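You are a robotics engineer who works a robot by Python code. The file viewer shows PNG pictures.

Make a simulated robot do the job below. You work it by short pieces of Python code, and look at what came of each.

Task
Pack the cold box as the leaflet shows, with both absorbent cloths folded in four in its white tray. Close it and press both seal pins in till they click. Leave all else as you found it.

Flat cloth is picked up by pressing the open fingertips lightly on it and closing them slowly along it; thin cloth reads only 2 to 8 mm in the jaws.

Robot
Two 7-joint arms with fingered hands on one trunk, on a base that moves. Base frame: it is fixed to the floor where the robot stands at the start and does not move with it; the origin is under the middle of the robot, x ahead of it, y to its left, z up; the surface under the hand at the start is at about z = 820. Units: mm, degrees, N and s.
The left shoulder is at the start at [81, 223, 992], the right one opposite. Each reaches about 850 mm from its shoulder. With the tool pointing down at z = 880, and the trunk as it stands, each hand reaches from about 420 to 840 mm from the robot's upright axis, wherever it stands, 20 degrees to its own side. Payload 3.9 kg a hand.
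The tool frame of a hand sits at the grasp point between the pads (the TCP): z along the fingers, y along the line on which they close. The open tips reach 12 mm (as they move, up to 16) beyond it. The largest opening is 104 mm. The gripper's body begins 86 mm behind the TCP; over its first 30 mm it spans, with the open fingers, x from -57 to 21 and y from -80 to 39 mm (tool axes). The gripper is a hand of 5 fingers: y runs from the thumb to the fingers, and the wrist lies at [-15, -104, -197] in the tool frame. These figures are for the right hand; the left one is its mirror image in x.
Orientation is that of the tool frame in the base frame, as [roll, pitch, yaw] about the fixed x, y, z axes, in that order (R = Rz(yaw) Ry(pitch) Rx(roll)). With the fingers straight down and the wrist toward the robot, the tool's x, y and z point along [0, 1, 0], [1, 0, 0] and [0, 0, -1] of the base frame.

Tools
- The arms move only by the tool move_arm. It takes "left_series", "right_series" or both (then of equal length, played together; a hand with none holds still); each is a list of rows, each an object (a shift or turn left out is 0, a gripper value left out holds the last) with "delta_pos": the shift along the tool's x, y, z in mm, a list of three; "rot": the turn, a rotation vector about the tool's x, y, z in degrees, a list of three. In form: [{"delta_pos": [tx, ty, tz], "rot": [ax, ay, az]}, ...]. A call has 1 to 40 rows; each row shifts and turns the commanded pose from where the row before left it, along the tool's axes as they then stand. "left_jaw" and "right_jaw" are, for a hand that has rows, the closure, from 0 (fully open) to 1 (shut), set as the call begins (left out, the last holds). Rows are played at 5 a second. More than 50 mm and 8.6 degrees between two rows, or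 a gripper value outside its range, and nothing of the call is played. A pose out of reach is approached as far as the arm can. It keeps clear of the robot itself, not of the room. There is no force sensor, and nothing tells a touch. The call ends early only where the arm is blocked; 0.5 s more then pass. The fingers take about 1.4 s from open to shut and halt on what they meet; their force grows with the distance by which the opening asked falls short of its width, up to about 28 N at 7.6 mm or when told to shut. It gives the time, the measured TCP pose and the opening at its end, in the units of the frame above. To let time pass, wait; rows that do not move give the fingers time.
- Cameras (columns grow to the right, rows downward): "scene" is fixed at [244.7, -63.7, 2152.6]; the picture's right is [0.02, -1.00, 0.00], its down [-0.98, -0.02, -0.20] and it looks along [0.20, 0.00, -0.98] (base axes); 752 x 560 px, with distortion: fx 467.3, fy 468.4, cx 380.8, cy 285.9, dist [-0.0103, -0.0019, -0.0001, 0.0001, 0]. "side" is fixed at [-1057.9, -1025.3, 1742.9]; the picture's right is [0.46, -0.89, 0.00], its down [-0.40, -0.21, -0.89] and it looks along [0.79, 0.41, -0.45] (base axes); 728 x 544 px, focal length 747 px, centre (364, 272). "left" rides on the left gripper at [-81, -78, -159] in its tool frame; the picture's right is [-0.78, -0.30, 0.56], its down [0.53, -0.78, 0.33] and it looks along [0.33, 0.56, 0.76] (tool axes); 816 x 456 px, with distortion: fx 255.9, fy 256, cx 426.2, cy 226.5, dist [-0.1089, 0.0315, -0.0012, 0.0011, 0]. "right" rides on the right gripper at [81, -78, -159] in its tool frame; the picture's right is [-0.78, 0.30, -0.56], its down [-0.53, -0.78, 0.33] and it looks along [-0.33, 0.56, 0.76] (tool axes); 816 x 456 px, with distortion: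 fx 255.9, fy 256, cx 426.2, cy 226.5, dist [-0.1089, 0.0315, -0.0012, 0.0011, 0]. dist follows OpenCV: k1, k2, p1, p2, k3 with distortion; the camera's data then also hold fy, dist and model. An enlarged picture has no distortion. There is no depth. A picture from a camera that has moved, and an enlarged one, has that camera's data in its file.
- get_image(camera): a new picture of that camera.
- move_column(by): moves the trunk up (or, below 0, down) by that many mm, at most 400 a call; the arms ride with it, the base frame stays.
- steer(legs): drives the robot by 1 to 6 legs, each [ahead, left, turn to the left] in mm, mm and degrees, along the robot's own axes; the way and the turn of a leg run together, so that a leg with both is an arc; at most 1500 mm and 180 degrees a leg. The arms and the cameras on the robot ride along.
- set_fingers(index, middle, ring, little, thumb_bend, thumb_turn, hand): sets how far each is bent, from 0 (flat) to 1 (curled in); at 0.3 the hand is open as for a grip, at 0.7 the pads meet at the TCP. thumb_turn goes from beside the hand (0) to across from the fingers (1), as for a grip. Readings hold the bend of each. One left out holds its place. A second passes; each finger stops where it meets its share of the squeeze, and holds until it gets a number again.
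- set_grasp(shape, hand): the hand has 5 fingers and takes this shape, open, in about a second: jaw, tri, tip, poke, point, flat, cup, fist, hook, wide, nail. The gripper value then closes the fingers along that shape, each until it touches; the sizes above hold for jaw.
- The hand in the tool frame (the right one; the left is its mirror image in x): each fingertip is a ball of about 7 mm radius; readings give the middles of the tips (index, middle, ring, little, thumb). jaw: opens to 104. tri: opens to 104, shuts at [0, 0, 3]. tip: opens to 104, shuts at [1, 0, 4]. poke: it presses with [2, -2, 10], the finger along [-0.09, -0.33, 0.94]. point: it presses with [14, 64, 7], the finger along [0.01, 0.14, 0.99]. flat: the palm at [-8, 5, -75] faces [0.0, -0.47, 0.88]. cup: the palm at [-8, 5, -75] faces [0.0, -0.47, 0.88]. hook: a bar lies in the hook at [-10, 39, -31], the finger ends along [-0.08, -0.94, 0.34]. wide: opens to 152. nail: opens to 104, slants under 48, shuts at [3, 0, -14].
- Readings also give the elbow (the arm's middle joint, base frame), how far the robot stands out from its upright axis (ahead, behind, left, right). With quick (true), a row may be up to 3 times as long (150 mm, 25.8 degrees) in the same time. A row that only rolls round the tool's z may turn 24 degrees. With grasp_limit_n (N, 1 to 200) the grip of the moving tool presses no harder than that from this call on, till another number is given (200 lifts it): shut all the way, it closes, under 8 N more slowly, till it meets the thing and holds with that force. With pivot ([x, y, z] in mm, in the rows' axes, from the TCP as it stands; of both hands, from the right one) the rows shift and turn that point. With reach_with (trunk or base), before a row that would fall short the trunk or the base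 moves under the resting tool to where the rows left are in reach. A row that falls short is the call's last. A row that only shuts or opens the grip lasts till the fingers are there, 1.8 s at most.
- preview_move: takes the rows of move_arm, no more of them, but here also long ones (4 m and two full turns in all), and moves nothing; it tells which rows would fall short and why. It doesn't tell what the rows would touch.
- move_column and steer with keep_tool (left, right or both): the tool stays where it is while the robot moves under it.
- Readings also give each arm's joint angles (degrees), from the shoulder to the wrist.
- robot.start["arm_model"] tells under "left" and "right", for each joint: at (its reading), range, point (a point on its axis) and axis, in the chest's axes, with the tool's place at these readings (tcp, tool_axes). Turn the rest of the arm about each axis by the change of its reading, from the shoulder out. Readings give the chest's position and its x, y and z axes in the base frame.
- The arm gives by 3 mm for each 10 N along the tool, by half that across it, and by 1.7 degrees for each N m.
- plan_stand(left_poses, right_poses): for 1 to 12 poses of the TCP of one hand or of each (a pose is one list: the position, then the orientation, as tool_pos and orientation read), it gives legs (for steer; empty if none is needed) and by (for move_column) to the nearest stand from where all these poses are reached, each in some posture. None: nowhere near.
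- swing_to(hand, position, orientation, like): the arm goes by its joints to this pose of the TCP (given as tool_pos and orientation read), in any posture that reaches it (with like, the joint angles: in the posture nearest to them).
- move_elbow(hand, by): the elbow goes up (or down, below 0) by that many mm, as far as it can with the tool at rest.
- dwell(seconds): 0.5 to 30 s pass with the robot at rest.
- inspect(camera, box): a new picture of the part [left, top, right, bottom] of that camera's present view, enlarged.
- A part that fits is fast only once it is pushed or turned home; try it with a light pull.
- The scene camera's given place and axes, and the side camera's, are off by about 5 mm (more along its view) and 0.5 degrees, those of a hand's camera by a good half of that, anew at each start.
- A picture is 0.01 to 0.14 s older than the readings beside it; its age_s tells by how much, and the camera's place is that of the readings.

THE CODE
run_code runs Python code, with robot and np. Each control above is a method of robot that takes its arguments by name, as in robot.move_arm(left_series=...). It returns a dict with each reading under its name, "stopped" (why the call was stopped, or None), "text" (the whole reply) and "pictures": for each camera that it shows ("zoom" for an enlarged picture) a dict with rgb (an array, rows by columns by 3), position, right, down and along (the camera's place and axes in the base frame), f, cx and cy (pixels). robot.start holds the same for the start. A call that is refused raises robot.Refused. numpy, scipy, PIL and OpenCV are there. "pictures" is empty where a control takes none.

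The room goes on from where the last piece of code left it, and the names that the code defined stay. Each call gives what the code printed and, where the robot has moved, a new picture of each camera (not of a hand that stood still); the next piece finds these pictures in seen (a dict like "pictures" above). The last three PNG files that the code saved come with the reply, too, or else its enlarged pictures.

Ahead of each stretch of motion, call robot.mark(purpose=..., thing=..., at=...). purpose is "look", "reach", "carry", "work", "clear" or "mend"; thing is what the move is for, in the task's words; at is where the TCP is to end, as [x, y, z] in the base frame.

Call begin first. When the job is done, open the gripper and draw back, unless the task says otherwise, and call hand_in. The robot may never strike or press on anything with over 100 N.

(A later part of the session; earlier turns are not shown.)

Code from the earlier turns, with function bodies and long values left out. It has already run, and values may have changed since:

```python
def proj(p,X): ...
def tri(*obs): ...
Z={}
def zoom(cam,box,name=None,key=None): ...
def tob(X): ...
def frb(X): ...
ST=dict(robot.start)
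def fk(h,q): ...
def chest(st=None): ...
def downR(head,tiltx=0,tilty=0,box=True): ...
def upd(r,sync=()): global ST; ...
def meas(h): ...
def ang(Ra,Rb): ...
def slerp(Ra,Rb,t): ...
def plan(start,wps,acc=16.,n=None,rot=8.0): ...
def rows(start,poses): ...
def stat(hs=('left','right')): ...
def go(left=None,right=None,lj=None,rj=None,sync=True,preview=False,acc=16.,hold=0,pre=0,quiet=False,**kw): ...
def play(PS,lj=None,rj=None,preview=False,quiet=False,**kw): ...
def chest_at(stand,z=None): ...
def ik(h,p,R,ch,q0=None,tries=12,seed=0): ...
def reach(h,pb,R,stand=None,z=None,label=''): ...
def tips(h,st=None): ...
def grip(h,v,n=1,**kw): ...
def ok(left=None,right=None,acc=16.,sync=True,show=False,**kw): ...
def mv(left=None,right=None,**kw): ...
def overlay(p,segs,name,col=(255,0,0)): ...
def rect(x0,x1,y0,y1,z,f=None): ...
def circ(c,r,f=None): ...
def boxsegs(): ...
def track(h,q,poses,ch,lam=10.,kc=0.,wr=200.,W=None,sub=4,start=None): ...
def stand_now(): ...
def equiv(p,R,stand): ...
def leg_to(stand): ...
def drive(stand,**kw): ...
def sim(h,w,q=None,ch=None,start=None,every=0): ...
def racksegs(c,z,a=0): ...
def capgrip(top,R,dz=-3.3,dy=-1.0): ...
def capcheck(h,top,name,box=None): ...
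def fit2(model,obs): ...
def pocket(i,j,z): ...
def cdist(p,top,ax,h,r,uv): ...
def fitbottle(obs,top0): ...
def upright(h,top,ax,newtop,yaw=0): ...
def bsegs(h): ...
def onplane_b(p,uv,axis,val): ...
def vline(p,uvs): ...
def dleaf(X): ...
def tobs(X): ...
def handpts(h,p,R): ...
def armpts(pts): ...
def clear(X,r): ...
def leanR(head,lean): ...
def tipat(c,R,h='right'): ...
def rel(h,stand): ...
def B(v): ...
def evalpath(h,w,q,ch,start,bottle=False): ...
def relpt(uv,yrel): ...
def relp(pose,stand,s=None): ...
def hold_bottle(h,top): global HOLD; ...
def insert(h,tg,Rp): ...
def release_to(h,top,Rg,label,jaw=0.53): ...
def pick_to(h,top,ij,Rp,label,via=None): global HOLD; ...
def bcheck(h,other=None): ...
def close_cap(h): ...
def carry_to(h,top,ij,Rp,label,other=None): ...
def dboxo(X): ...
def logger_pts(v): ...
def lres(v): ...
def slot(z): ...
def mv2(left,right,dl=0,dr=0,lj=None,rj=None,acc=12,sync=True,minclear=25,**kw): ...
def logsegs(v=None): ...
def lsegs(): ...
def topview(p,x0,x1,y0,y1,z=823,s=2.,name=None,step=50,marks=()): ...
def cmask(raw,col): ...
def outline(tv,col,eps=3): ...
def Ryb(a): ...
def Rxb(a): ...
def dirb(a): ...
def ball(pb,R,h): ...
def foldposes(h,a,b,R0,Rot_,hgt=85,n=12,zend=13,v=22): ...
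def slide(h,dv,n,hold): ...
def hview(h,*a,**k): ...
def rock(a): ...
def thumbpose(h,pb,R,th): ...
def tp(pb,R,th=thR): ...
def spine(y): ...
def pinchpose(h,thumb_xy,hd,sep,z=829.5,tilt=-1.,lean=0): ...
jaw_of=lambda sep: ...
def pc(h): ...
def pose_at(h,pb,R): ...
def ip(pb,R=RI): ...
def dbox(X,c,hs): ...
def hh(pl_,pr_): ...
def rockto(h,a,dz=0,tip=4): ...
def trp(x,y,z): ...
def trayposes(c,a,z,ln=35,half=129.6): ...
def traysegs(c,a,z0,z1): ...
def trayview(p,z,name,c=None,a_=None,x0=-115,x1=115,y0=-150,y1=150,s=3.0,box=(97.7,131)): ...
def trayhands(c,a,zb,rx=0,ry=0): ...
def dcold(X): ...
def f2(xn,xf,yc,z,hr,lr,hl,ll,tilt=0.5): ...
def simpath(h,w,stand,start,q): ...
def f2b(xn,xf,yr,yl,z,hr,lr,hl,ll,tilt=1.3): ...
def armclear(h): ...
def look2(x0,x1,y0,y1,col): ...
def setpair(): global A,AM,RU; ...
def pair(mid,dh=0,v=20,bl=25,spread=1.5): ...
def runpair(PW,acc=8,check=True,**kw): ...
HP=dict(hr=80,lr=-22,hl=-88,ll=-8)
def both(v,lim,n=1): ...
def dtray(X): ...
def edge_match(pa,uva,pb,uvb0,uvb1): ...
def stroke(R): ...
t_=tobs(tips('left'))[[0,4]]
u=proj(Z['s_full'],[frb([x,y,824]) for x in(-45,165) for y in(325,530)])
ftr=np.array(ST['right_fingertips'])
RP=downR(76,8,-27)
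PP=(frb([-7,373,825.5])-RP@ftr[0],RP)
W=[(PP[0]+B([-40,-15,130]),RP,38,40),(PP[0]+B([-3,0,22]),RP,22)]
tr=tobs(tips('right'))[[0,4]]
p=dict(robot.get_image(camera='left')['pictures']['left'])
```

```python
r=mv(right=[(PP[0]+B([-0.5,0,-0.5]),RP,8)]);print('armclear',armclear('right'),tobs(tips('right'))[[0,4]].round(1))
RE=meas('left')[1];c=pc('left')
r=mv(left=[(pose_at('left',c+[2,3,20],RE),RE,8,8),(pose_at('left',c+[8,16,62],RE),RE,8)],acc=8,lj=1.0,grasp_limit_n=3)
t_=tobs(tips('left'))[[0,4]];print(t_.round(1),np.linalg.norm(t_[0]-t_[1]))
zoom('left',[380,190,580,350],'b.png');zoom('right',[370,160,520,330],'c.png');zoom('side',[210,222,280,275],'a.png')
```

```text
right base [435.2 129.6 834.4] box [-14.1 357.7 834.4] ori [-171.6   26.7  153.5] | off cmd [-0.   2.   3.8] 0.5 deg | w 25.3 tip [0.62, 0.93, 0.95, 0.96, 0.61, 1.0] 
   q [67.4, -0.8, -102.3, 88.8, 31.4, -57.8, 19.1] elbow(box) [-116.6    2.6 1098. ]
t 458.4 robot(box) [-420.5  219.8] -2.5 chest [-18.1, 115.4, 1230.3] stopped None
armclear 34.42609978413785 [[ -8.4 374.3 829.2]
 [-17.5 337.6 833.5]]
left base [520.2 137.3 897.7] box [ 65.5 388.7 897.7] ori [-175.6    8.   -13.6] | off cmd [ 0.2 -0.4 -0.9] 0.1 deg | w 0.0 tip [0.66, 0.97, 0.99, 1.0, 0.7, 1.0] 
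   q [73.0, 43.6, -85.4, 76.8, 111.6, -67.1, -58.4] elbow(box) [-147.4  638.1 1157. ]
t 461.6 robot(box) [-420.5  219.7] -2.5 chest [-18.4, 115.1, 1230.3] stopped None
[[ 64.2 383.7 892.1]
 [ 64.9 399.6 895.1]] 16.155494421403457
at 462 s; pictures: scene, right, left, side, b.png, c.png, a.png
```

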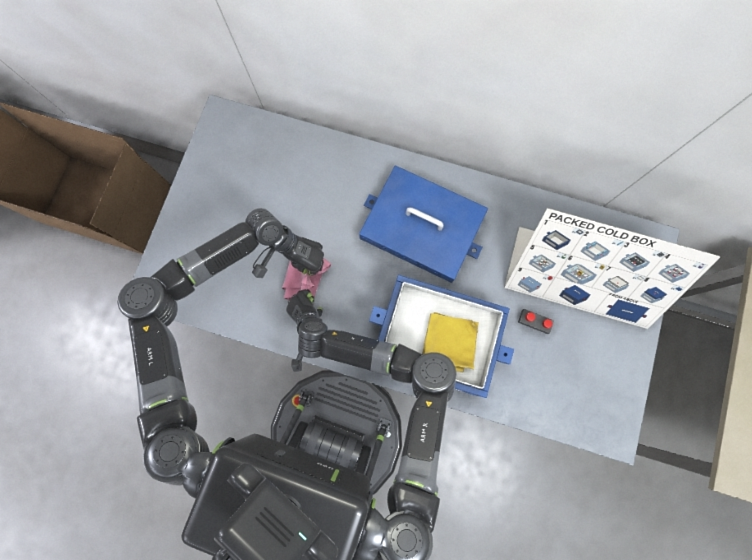

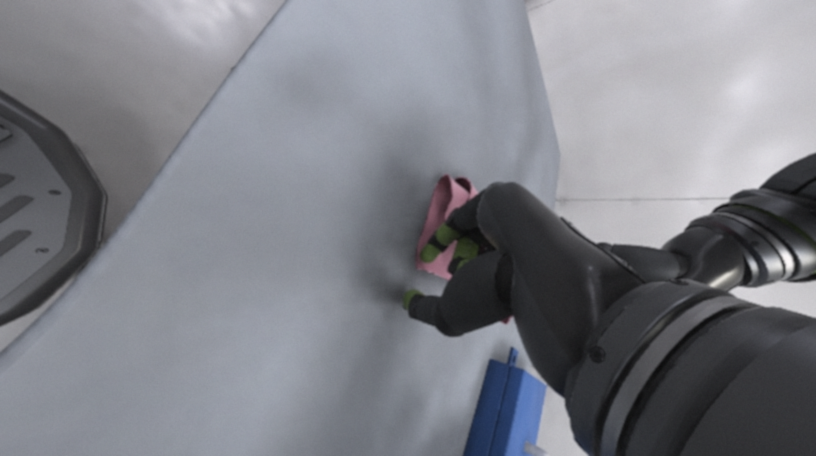

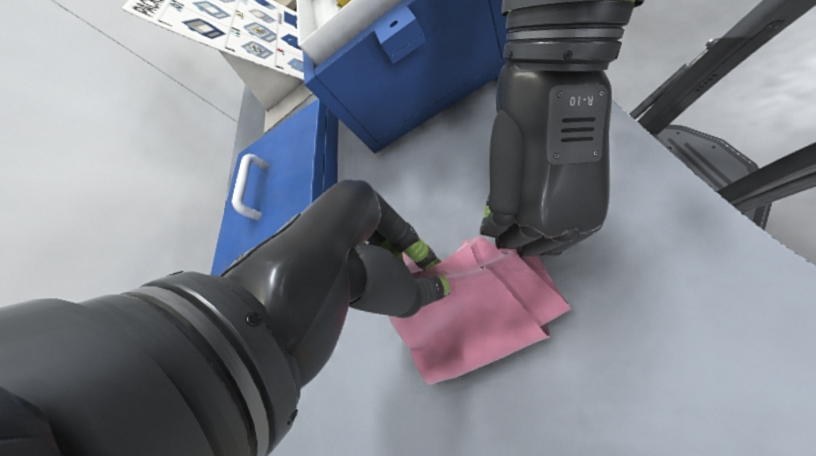

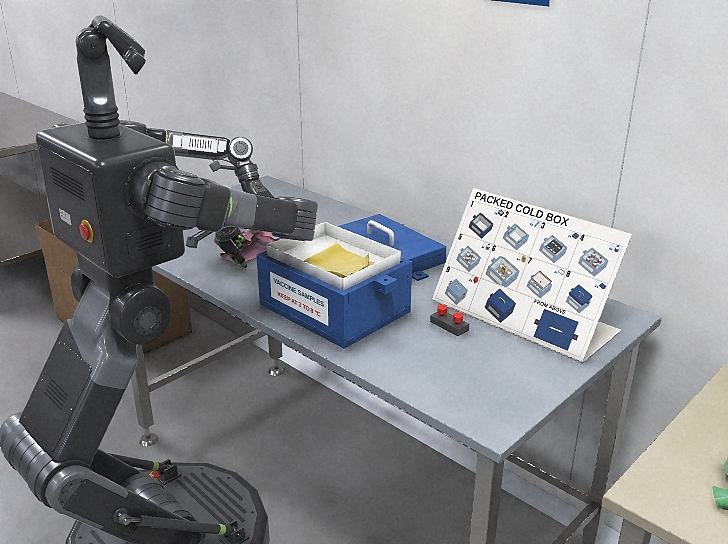

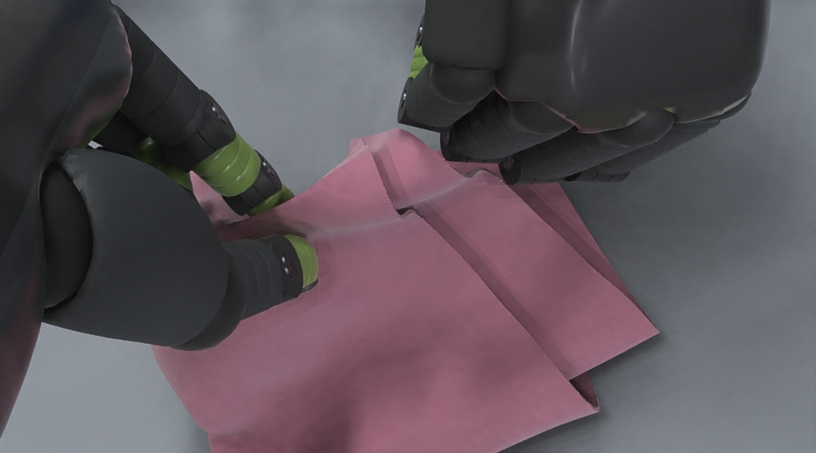

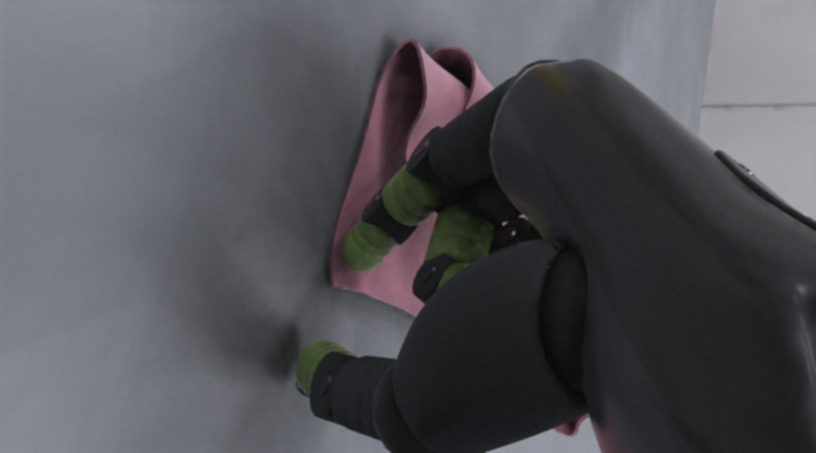

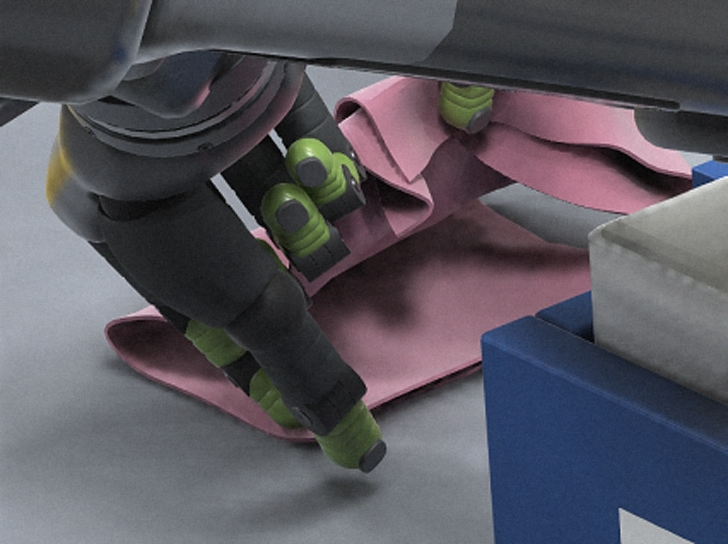

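```python
pr,Rr=meas('right');c=pc('left')
RH=downR(-88,1,-8)
WR=[(pr+B([-6,0,18]),Rr,14,10),(frb([-115,345,925]),downR(80,0.9,-22),30)]
WL=[(pose_at('left',[68,450,965],RE),RE,22,40),(pose_at('left',[66,540,1060],RH),RH,24,30),(pose_at('left',[62,610,1085],RH),RH,22)]
simpath('left',WL,tuple(stand_now()),meas('left'),ST['left_joint angles']);simpath('right',WR,tuple(stand_now()),meas('right'),ST['right_joint angles'])
r=mv2(WL,WR,dl=2,dr=0,lj=1.0,acc=8,grasp_limit_n=7)
print(pc('left'))
ps=dict(robot.get_image(camera='side')['pictures']['side']);ps['name']='side'
u=proj(ps,[frb([62,610,960])])[0];zoom('side',[u[0]-70,u[1]-55,u[0]+70,u[1]+55],'a.png','ps')
zoom('left',[380,210,560,370],'b.png','pl');zoom('right',[400,60,600,260],'c.png','pr')
```

```text
left n 15 hand-box 155 arm-box 293 err 0.1 margins [80. 66. 62. 56. 42. 13. 96.] end q [  90.   58.  -78.   58.  121. -102.  -76.] elb [-197.  702. 1234.]
   right n 8 hand-box 104 arm-box 39 err 0.0 margins [100.  23.  45.  27. 131.  47. 144.] end q [ 70.   7. -97. 117.  33. -68.  28.] elb [-113.  -37. 1120.]
rows 18 hand-hand clearance 38
left base [ 577.9  347.9 1088.4] box [  62.4  607.1 1088.4] ori [-178.9    8.2  -13.8] | off cmd [-0.6 -0.1 -0.9] 0.3 deg | w 0.0 tip [0.66, 1.0, 1.0, 1.0, 0.7, 1.0] 
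   q [91.5, 59.0, -79.9, 59.4, 121.9, -101.5, -75.5] elbow(box) [-199.6  699.9 1237. ]
right base [335.5 145.4 921.3] box [-114.2  345.2  921.3] ori [-178.4   21.9  154.3] | off cmd [ 0.8 -0.  -3.7] 0.6 deg | w 25.3 tip [0.59, 0.93, 0.95, 0.96, 0.61, 1.0] 
   q [70.5, 6.0, -97.1, 116.7, 32.5, -69.5, 28.0] elbow(box) [-110.6  -36.2 1116. ]
t 465.7 robot(box) [-420.5  219.8] -2.5 chest [-17.1, 116.3, 1230.1] stopped None
[  61.2  609.1 1084.2]
at 467 s; pictures: scene, right, left, side, a.png, b.png, c.png
```

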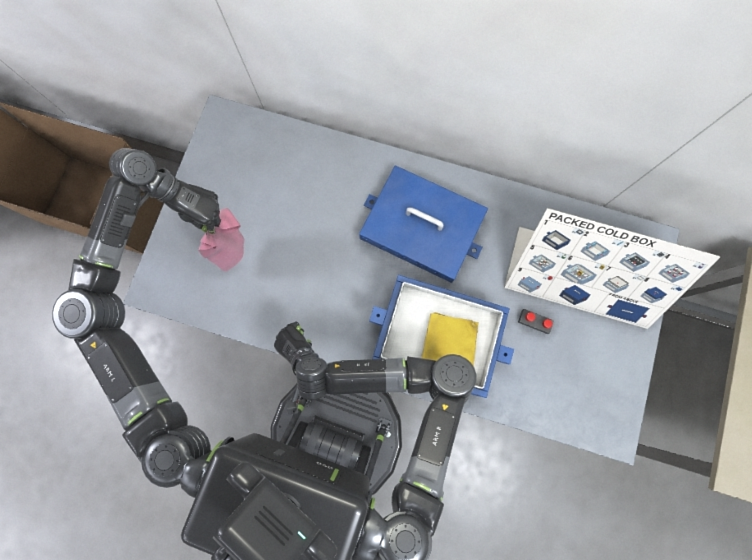

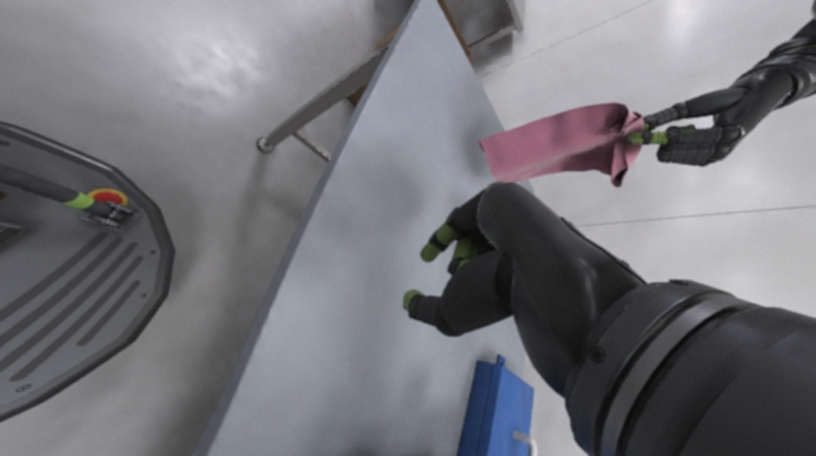

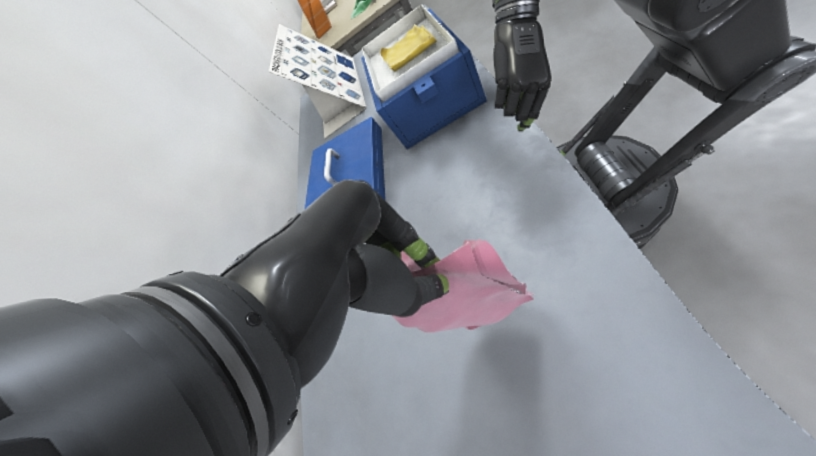

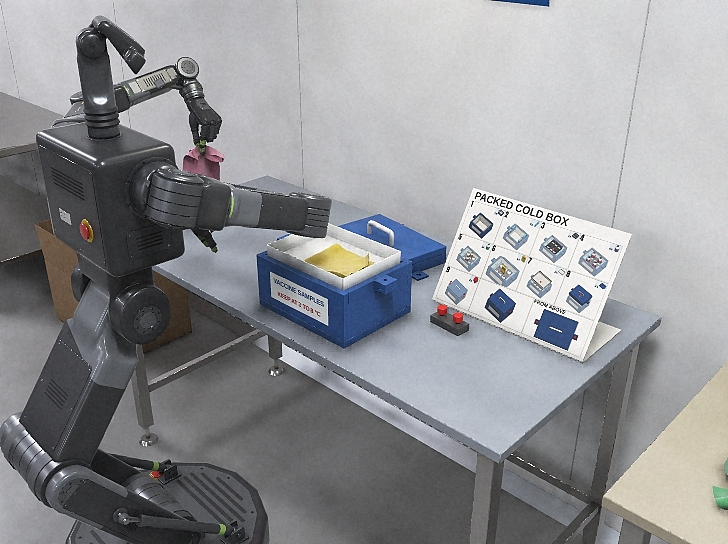

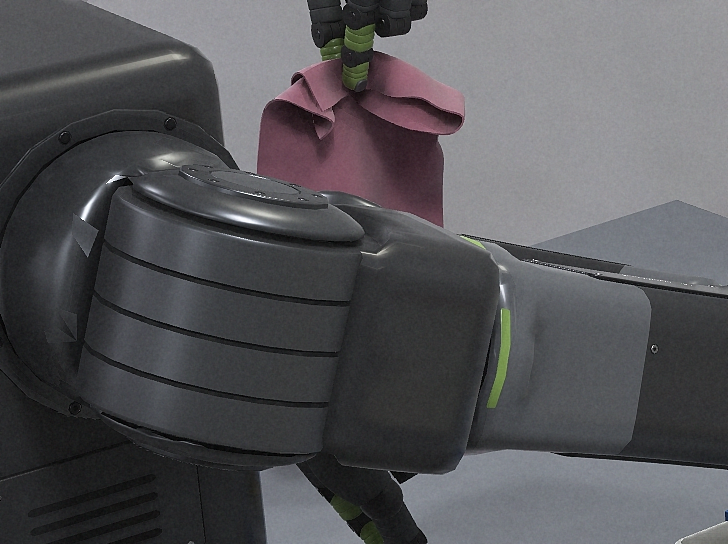

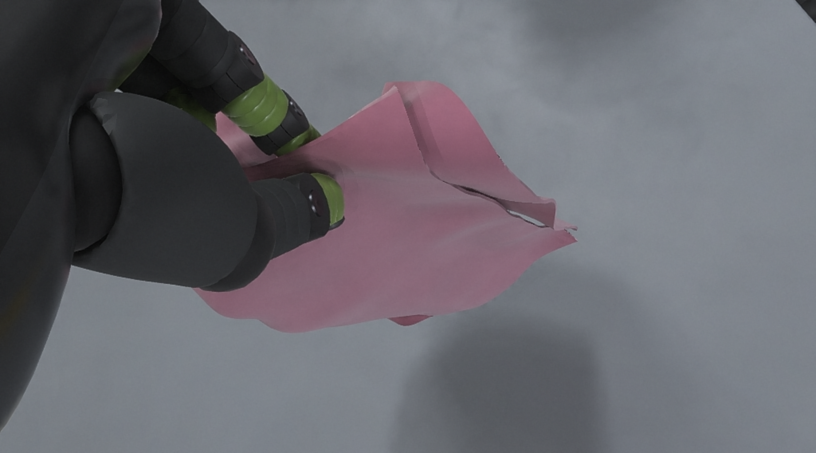

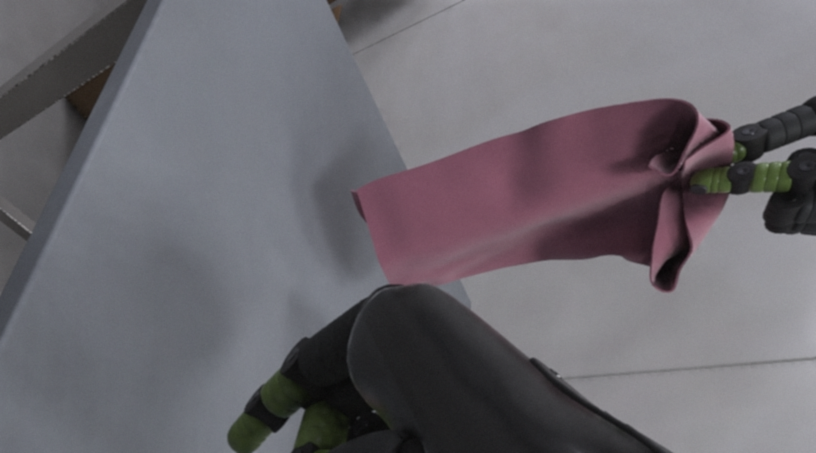

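```python
u=proj(Z['s_full'],[frb([60,600,950])])[0];p=zoom('scene',[u[0]-40,u[1]-35,u[0]+40,u[1]+35],'a.png','psc')
for uv in[(577,229),(577,240),(556,200)]:
    for uv2 in[(352,193),(358,191)]:
        X,e=tri((Z['pl'],uv),(Z['pr'],uv2));print(uv,uv2,tob(X).round(),e.round(1))
zoom('right',[465,125,535,195],'c.png','pr2')
```

```text
(577, 229) (352, 193) [  0. 613. 880.] [0.9 0.9]
(577, 229) (358, 191) [  0. 614. 884.] [0.7 0.7]
(577, 240) (352, 193) [  3. 617. 878.] [0.4 0.4]
(577, 240) (358, 191) [  3. 618. 882.] [0.2 0.2]
(556, 200) (352, 193) [ -2. 601. 885.] [7. 7.]
(556, 200) (358, 191) [ -2. 601. 890.] [6.7 6.7]
at 467 s; pictures: a.png, c.png
```

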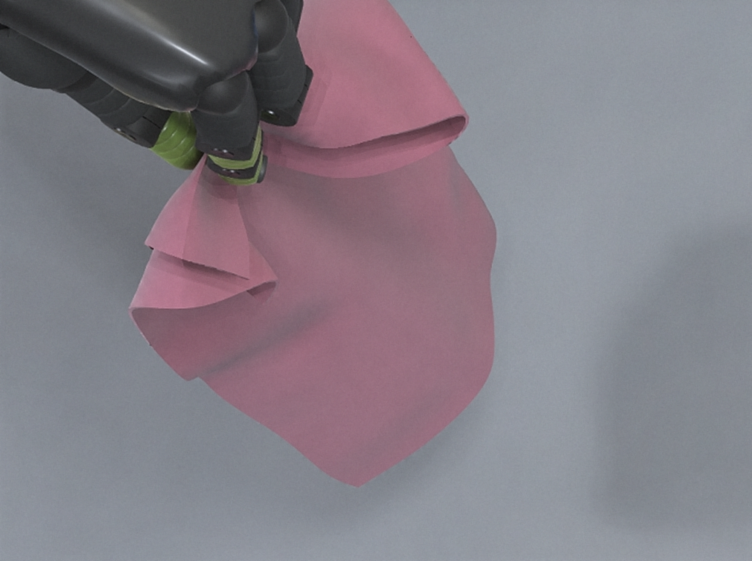

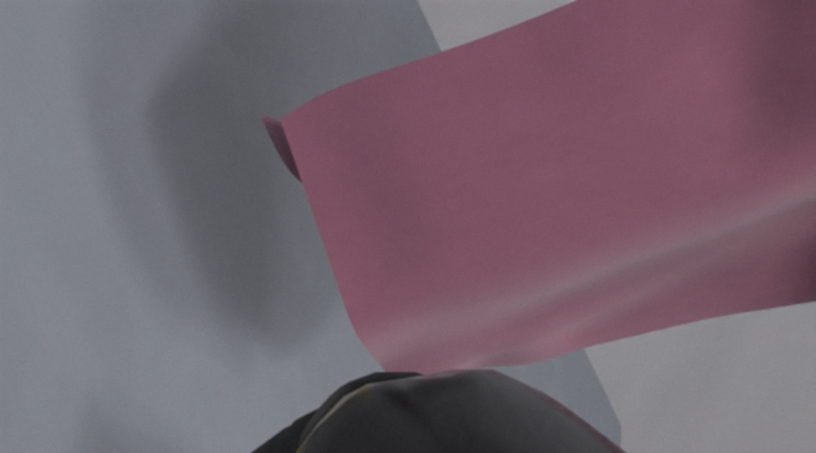

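```python
for uv in[(358,487),(420,450),(475,405),(493,370),(491,270),(496,235),(452,145)]:print(uv,onplane_b(Z['psc'],uv,2,875).round())
for uv in[(350,320),(385,372)]:print('r',edge_match(Z['pr2'],uv,Z['psc'],(358,487),(475,405)).round())
for uv in[(467,122),(275,283),(131,313),(248,278)]:print('flap',uv,onplane_b(Z['psc'],uv,2,1050).round())
X,e=tri((Z['psc'],(467,122)),(Z['ps'],(463,125)));print('spine end',tob(X).round(),e.round(1))
X,e=tri((Z['psc'],(248,278)),(Z['ps'],(322,110)));print('outer corner',tob(X).round(),e.round(1))
X,e=tri((Z['psc'],(262,298)),(Z['ps'],(320,138)));print('inner corner',tob(X).round(),e.round(1))
```

```text
(358, 487) [  2. 613. 875.]
(420, 450) [ 21. 597. 875.]
(475, 405) [ 42. 584. 875.]
(493, 370) [ 55. 582. 875.]
(491, 270) [ 89. 596. 875.]
(496, 235) [102. 598. 875.]
(452, 145) [128. 625. 875.]
r [ 45. 576. 887.]
r [ 56. 565. 894.]
flap (467, 122) [ 100.  553. 1050.]
flap (275, 283) [  35.  591. 1050.]
flap (131, 313) [  13.  630. 1050.]
flap (248, 278) [  34.  600. 1050.]
spine end [  99.  550. 1058.] [0.4 0.4]
outer corner [  30.  589. 1075.] [0.1 0.1]
inner corner [  28.  590. 1058.] [0.4 0.4]
at 467 s; pictures: none, as the robot has not moved
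```

```python
W=[(pose_at('left',[62,640,1034],RH),RH,20,8),(pose_at('left',[62,592,1012],RH),RH,22,20),(pose_at('left',[62,515,950],RH),RH,22)]
simpath('left',W,tuple(stand_now()),meas('left'),ST['left_joint angles'])
r=mv(left=W,acc=10)
zoom('left',[380,210,600,456],'b.png','pl');zoom('right',[400,100,600,260],'c.png','pr')
u=proj(Z['s_full'],[frb([60,560,850])])[0];p=zoom('scene',[u[0]-55,u[1]-45,u[0]+55,u[1]+45],'a.png','psc')
```

```text
left n 12 hand-box 275 arm-box 428 err 0.0 margins [80. 78. 64. 51. 42. 14. 88.] end q [ 77.  55. -83.  71. 121. -79. -73.] elb [-189.  691. 1185.]
left base [552.9 257.3 954.3] box [ 63.5 513.1 954.3] ori [-179.3    7.7  -13.9] | off cmd [ 0.4 -0.   0.1] 0.4 deg | w 0.0 tip [0.66, 1.0, 1.0, 1.0, 0.7, 1.0] 
   q [76.6, 56.3, -82.1, 72.4, 120.7, -79.1, -72.4] elbow(box) [-191.5  689.9 1184. ]
t 470.4 robot(box) [-420.5  219.8] -2.5 chest [-17.2, 116.0, 1229.2] stopped None
at 470 s; pictures: scene, left, side, b.png, c.png, a.png
```

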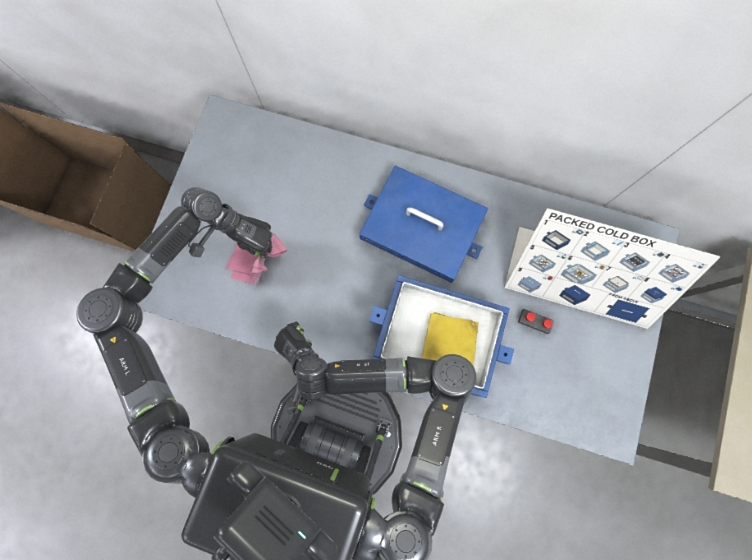

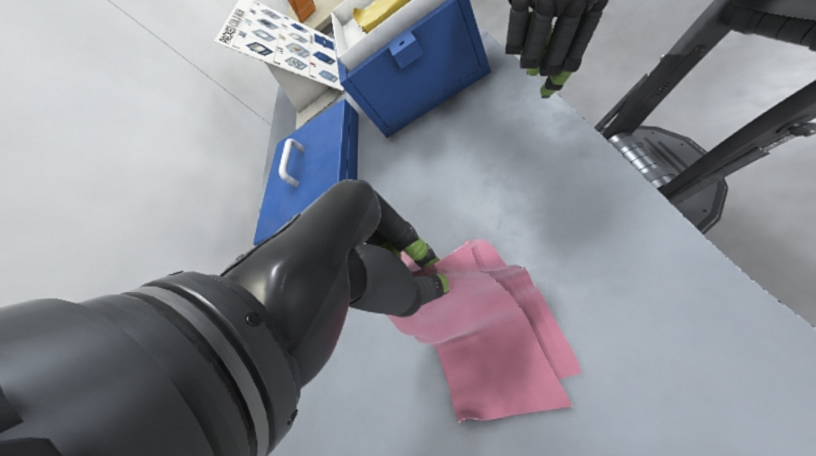

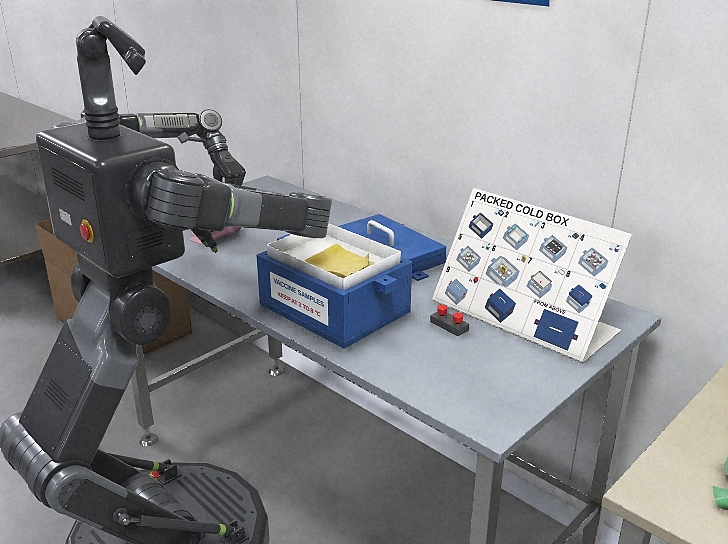

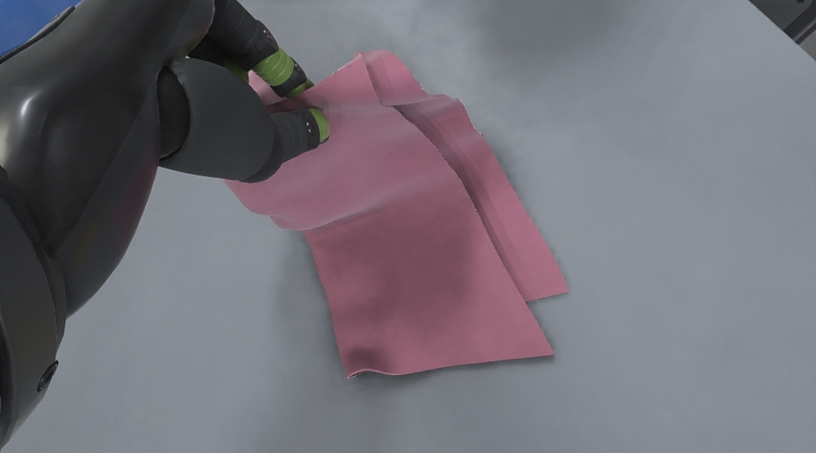

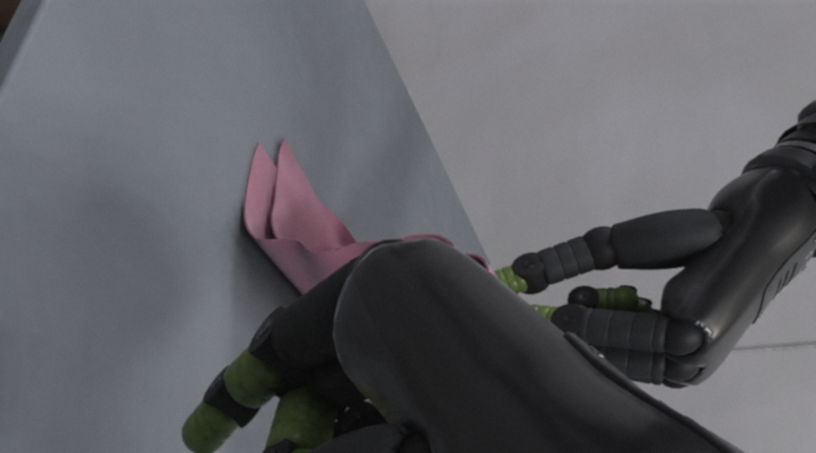

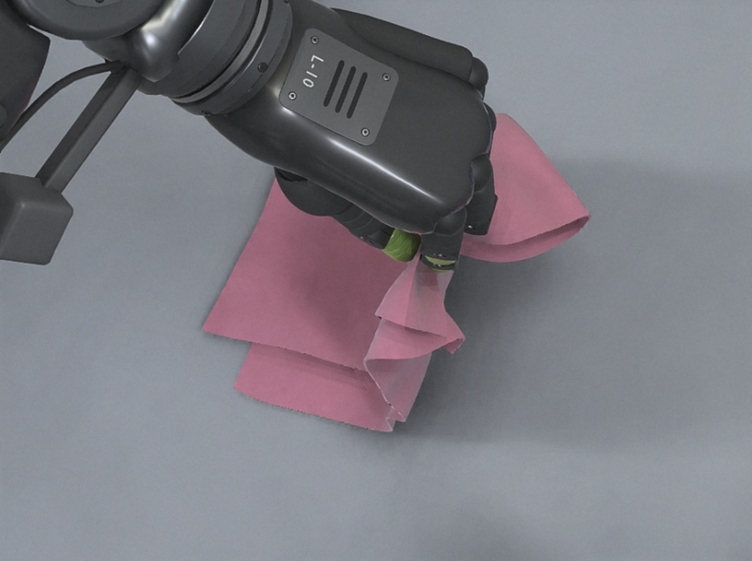

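```python
W=[(pose_at('left',[62,440,888],RH),RH,22,20),(pose_at('left',[62,396,864],RH),RH,18,6),(pose_at('left',[62,398,838],RH),RH,10,3),(pose_at('left',[62,378,834],RH),RH,10)]
print([round(hh((w[0],w[1]),meas('right'))) for w in W])
r=mv(left=W,acc=10)
p=dict(robot.get_image(camera='left')['pictures']['left']);p['name']='left'
topview(p,-40,170,300,640,z=824,s=2.6,name='a.png',step=25,marks=list(tobs(tips('left'))[[0,4]]))
zoom('right',[400,150,560,330],'c.png','pr');zoom('side',[180,205,290,285],'b.png','ps')
```

```text
[127, 107, 99, 84]
left base [514.  125.4 838.2] box [ 62.8 375.6 838.2] ori [-178.9    8.   -13.8] | off cmd [-0.5 -0.3 -0. ] 0.2 deg | w 0.0 tip [0.66, 1.0, 1.0, 1.0, 0.7, 1.0] 
   q [67.3, 40.7, -87.1, 71.5, 114.6, -60.8, -65.7] elbow(box) [-147.6  624.5 1128. ]
t 473.4 robot(box) [-420.5  219.8] -2.5 chest [-17.4, 115.1, 1230.4] stopped None
at 474 s; pictures: scene, left, side, a.png, c.png, b.png
```

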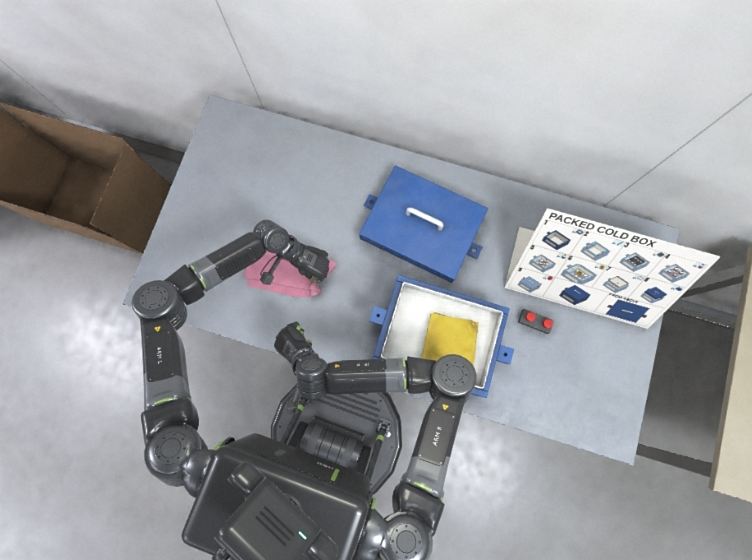

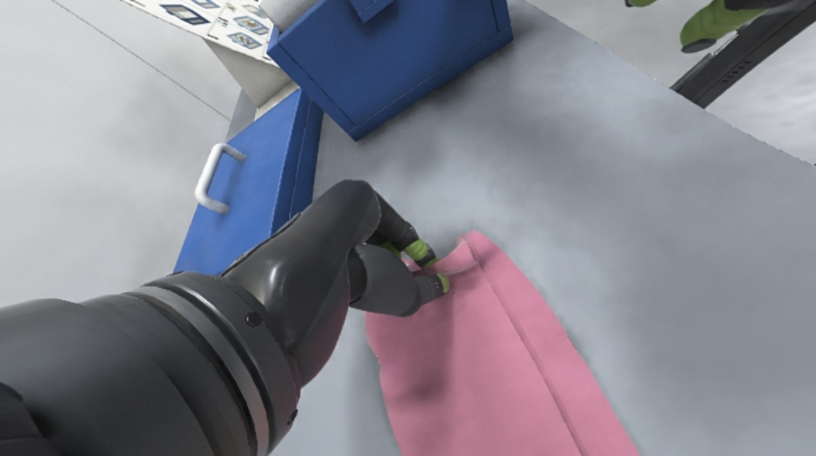

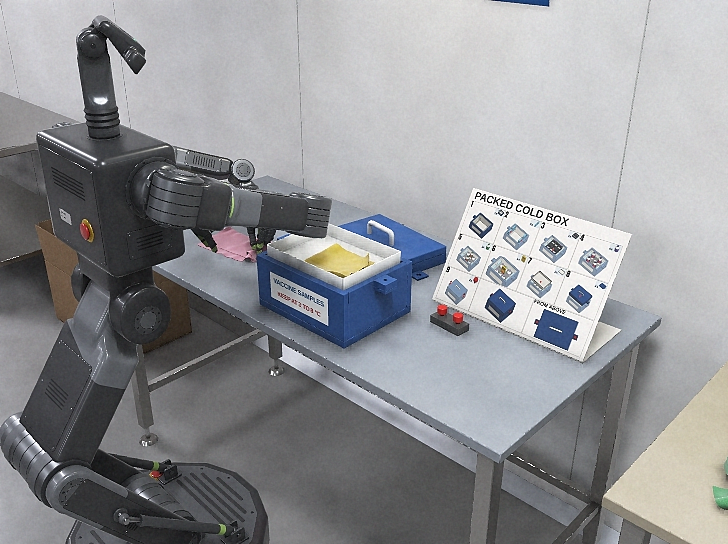

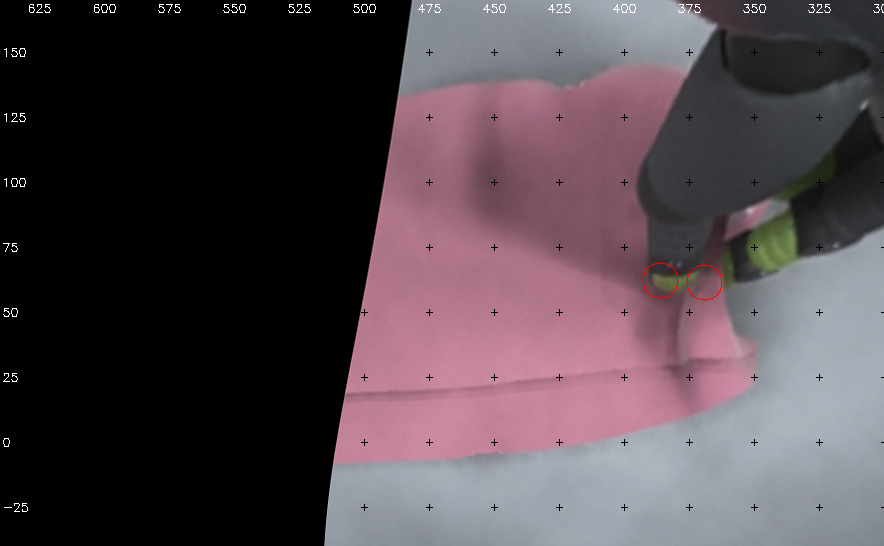

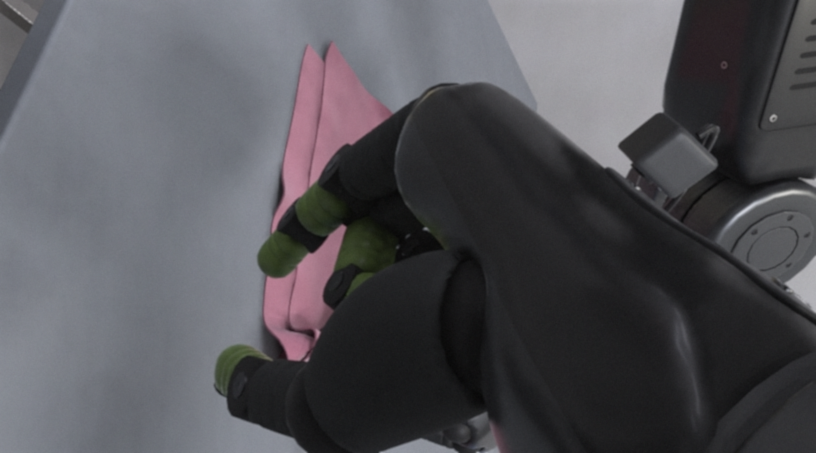

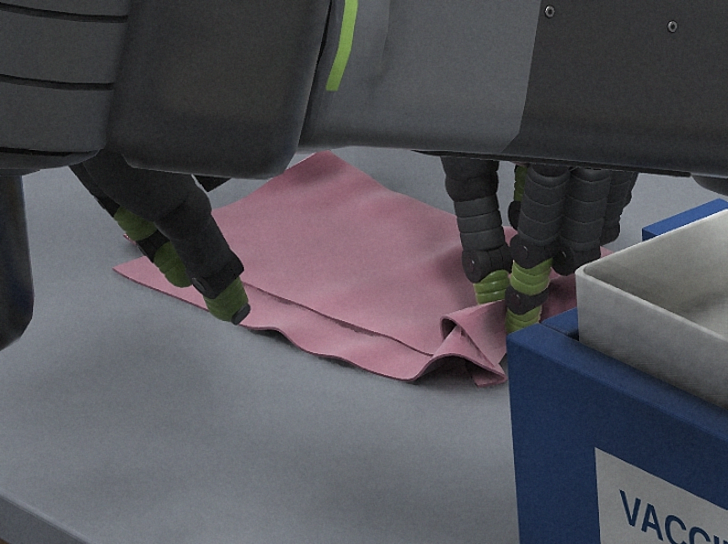

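```python
T=f2b(38,118,468,472,826.7,tilt=0.9,**HP);print('hh',hh(T['left'],T['right']))
pl,Rl=meas('left')
WL=[(pl+[0,0,5],Rl,3,3),(pl+B([4,10,45]),Rl,20,20),(T['left'][0]+B([25,0,75]),T['left'][1],28)]
WR=[(T['right'][0]+B([-75,-25,85]),T['right'][1],28)]
robot.mark(purpose='reach',thing='pink absorbent cloth',at=[float(v) for v in T['right'][0]])
r=mv2(WL,WR,dl=3,dr=7,lj=jaw_of(62),rj=jaw_of(62),acc=10,grasp_limit_n=9)
u=proj(Z['s_full'],[frb([x,y,824]) for x in(-40,170) for y in(300,640)]);p=zoom('scene',[*(u.min(0)-3),*(u.max(0)+3)],key='pk')
tv=topview(p,-40,170,300,640,z=824,s=3,name='a.png',step=25);outline(tv,'p',1.5)
for cam,nm in(('left','b.png'),('right','c.png')):
    p=dict(robot.get_image(camera=cam)['pictures'][cam]);p['name']=cam;Z['pk'+cam]=p
    tv=topview(p,-40,170,300,640,z=824,s=3,name=nm,step=25);outline(tv,'p',1.5)
```

```text
hh 31.293828196674397
rows 14 hand-hand clearance 83
left base [619.6 195.  905. ] box [144.9 471.8 905. ] ori [-179.     8.   -14.3] | off cmd [ 0.9 -0.2 -0.1] 0.3 deg | w 46.2 tip [0.51, 0.93, 0.95, 0.96, 0.52, 1.0] 
   q [75.6, 33.8, -82.8, 38.8, 120.1, -82.5, -84.1] elbow(box) [-114.8  590.3 1160. ]
right base [436.9 219.1 914.8] box [-37.3 444.2 914.8] ori [-178.7   22.   154.1] | off cmd [ 0.7  0.5 -0.3] 0.4 deg | w 44.0 tip [0.52, 0.93, 0.95, 0.96, 0.53, 1.0] 
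   q [69.3, -9.2, -92.2, 86.6, 39.0, -60.1, 14.4] elbow(box) [-116.    50.7 1114. ]
t 477.6 robot(box) [-420.5  219.8] -2.5 chest [-16.5, 115.8, 1230.2] stopped None
p area 30447 (0.45 of flat) [(128, 334), (136, 366), (139, 404), (130, 424), (136, 438), (135, 469), (126, 568), (121, 582), (107, 580), (90, 584), (8, 583), (8, 567), (-11, 566), (-12, 546), (-10, 532), (-4, 526), (2, 526), (7, 523), (17, 502), (15, 494), (0, 474), (-8, 472), (-2, 418), (13, 363), (24, 349), (24, 346), (34, 340), (40, 349), (56, 364), (64, 367), (72, 367), (80, 354), (90, 345), (111, 338)]
p area 32138 (0.48 of flat) [(128, 333), (134, 350), (140, 394), (137, 403), (130, 415), (130, 422), (136, 430), (136, 452), (124, 575), (119, 580), (103, 578), (87, 583), (6, 582), (8, 567), (-10, 566), (-12, 547), (-8, 510), (-7, 460), (-3, 422), (6, 390), (13, 352), (16, 346), (24, 341), (64, 346), (102, 342), (116, 350), (114, 346), (103, 340)]
p area 26888 (0.40 of flat) [(130, 336), (135, 344), (138, 356), (138, 359), (122, 352), (118, 352), (118, 355), (134, 362), (148, 377), (154, 408), (137, 412), (110, 409), (69, 410), (61, 414), (48, 416), (44, 428), (45, 432), (56, 440), (69, 442), (89, 440), (120, 449), (131, 455), (133, 463), (130, 470), (136, 477), (131, 477), (128, 481), (124, 532), (121, 542), (126, 562), (122, 564), (111, 554), (105, 542), (87, 522), (78, 518), (70, 517), (61, 521), (62, 528), (68, 542), (76, 548), (80, 564), (94, 584), (86, 586), (58, 581), (12, 585), (9, 581), (7, 567), (-12, 564), (-14, 555), (-10, 478), (-3, 456), (-6, 432), (6, 378), (23, 354), (22, 347), (31, 342), (40, 346), (44, 353), (72, 360), (92, 344), (118, 336)]
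at 478 s; pictures: scene, right, left, side, a.png, b.png, c.png
```

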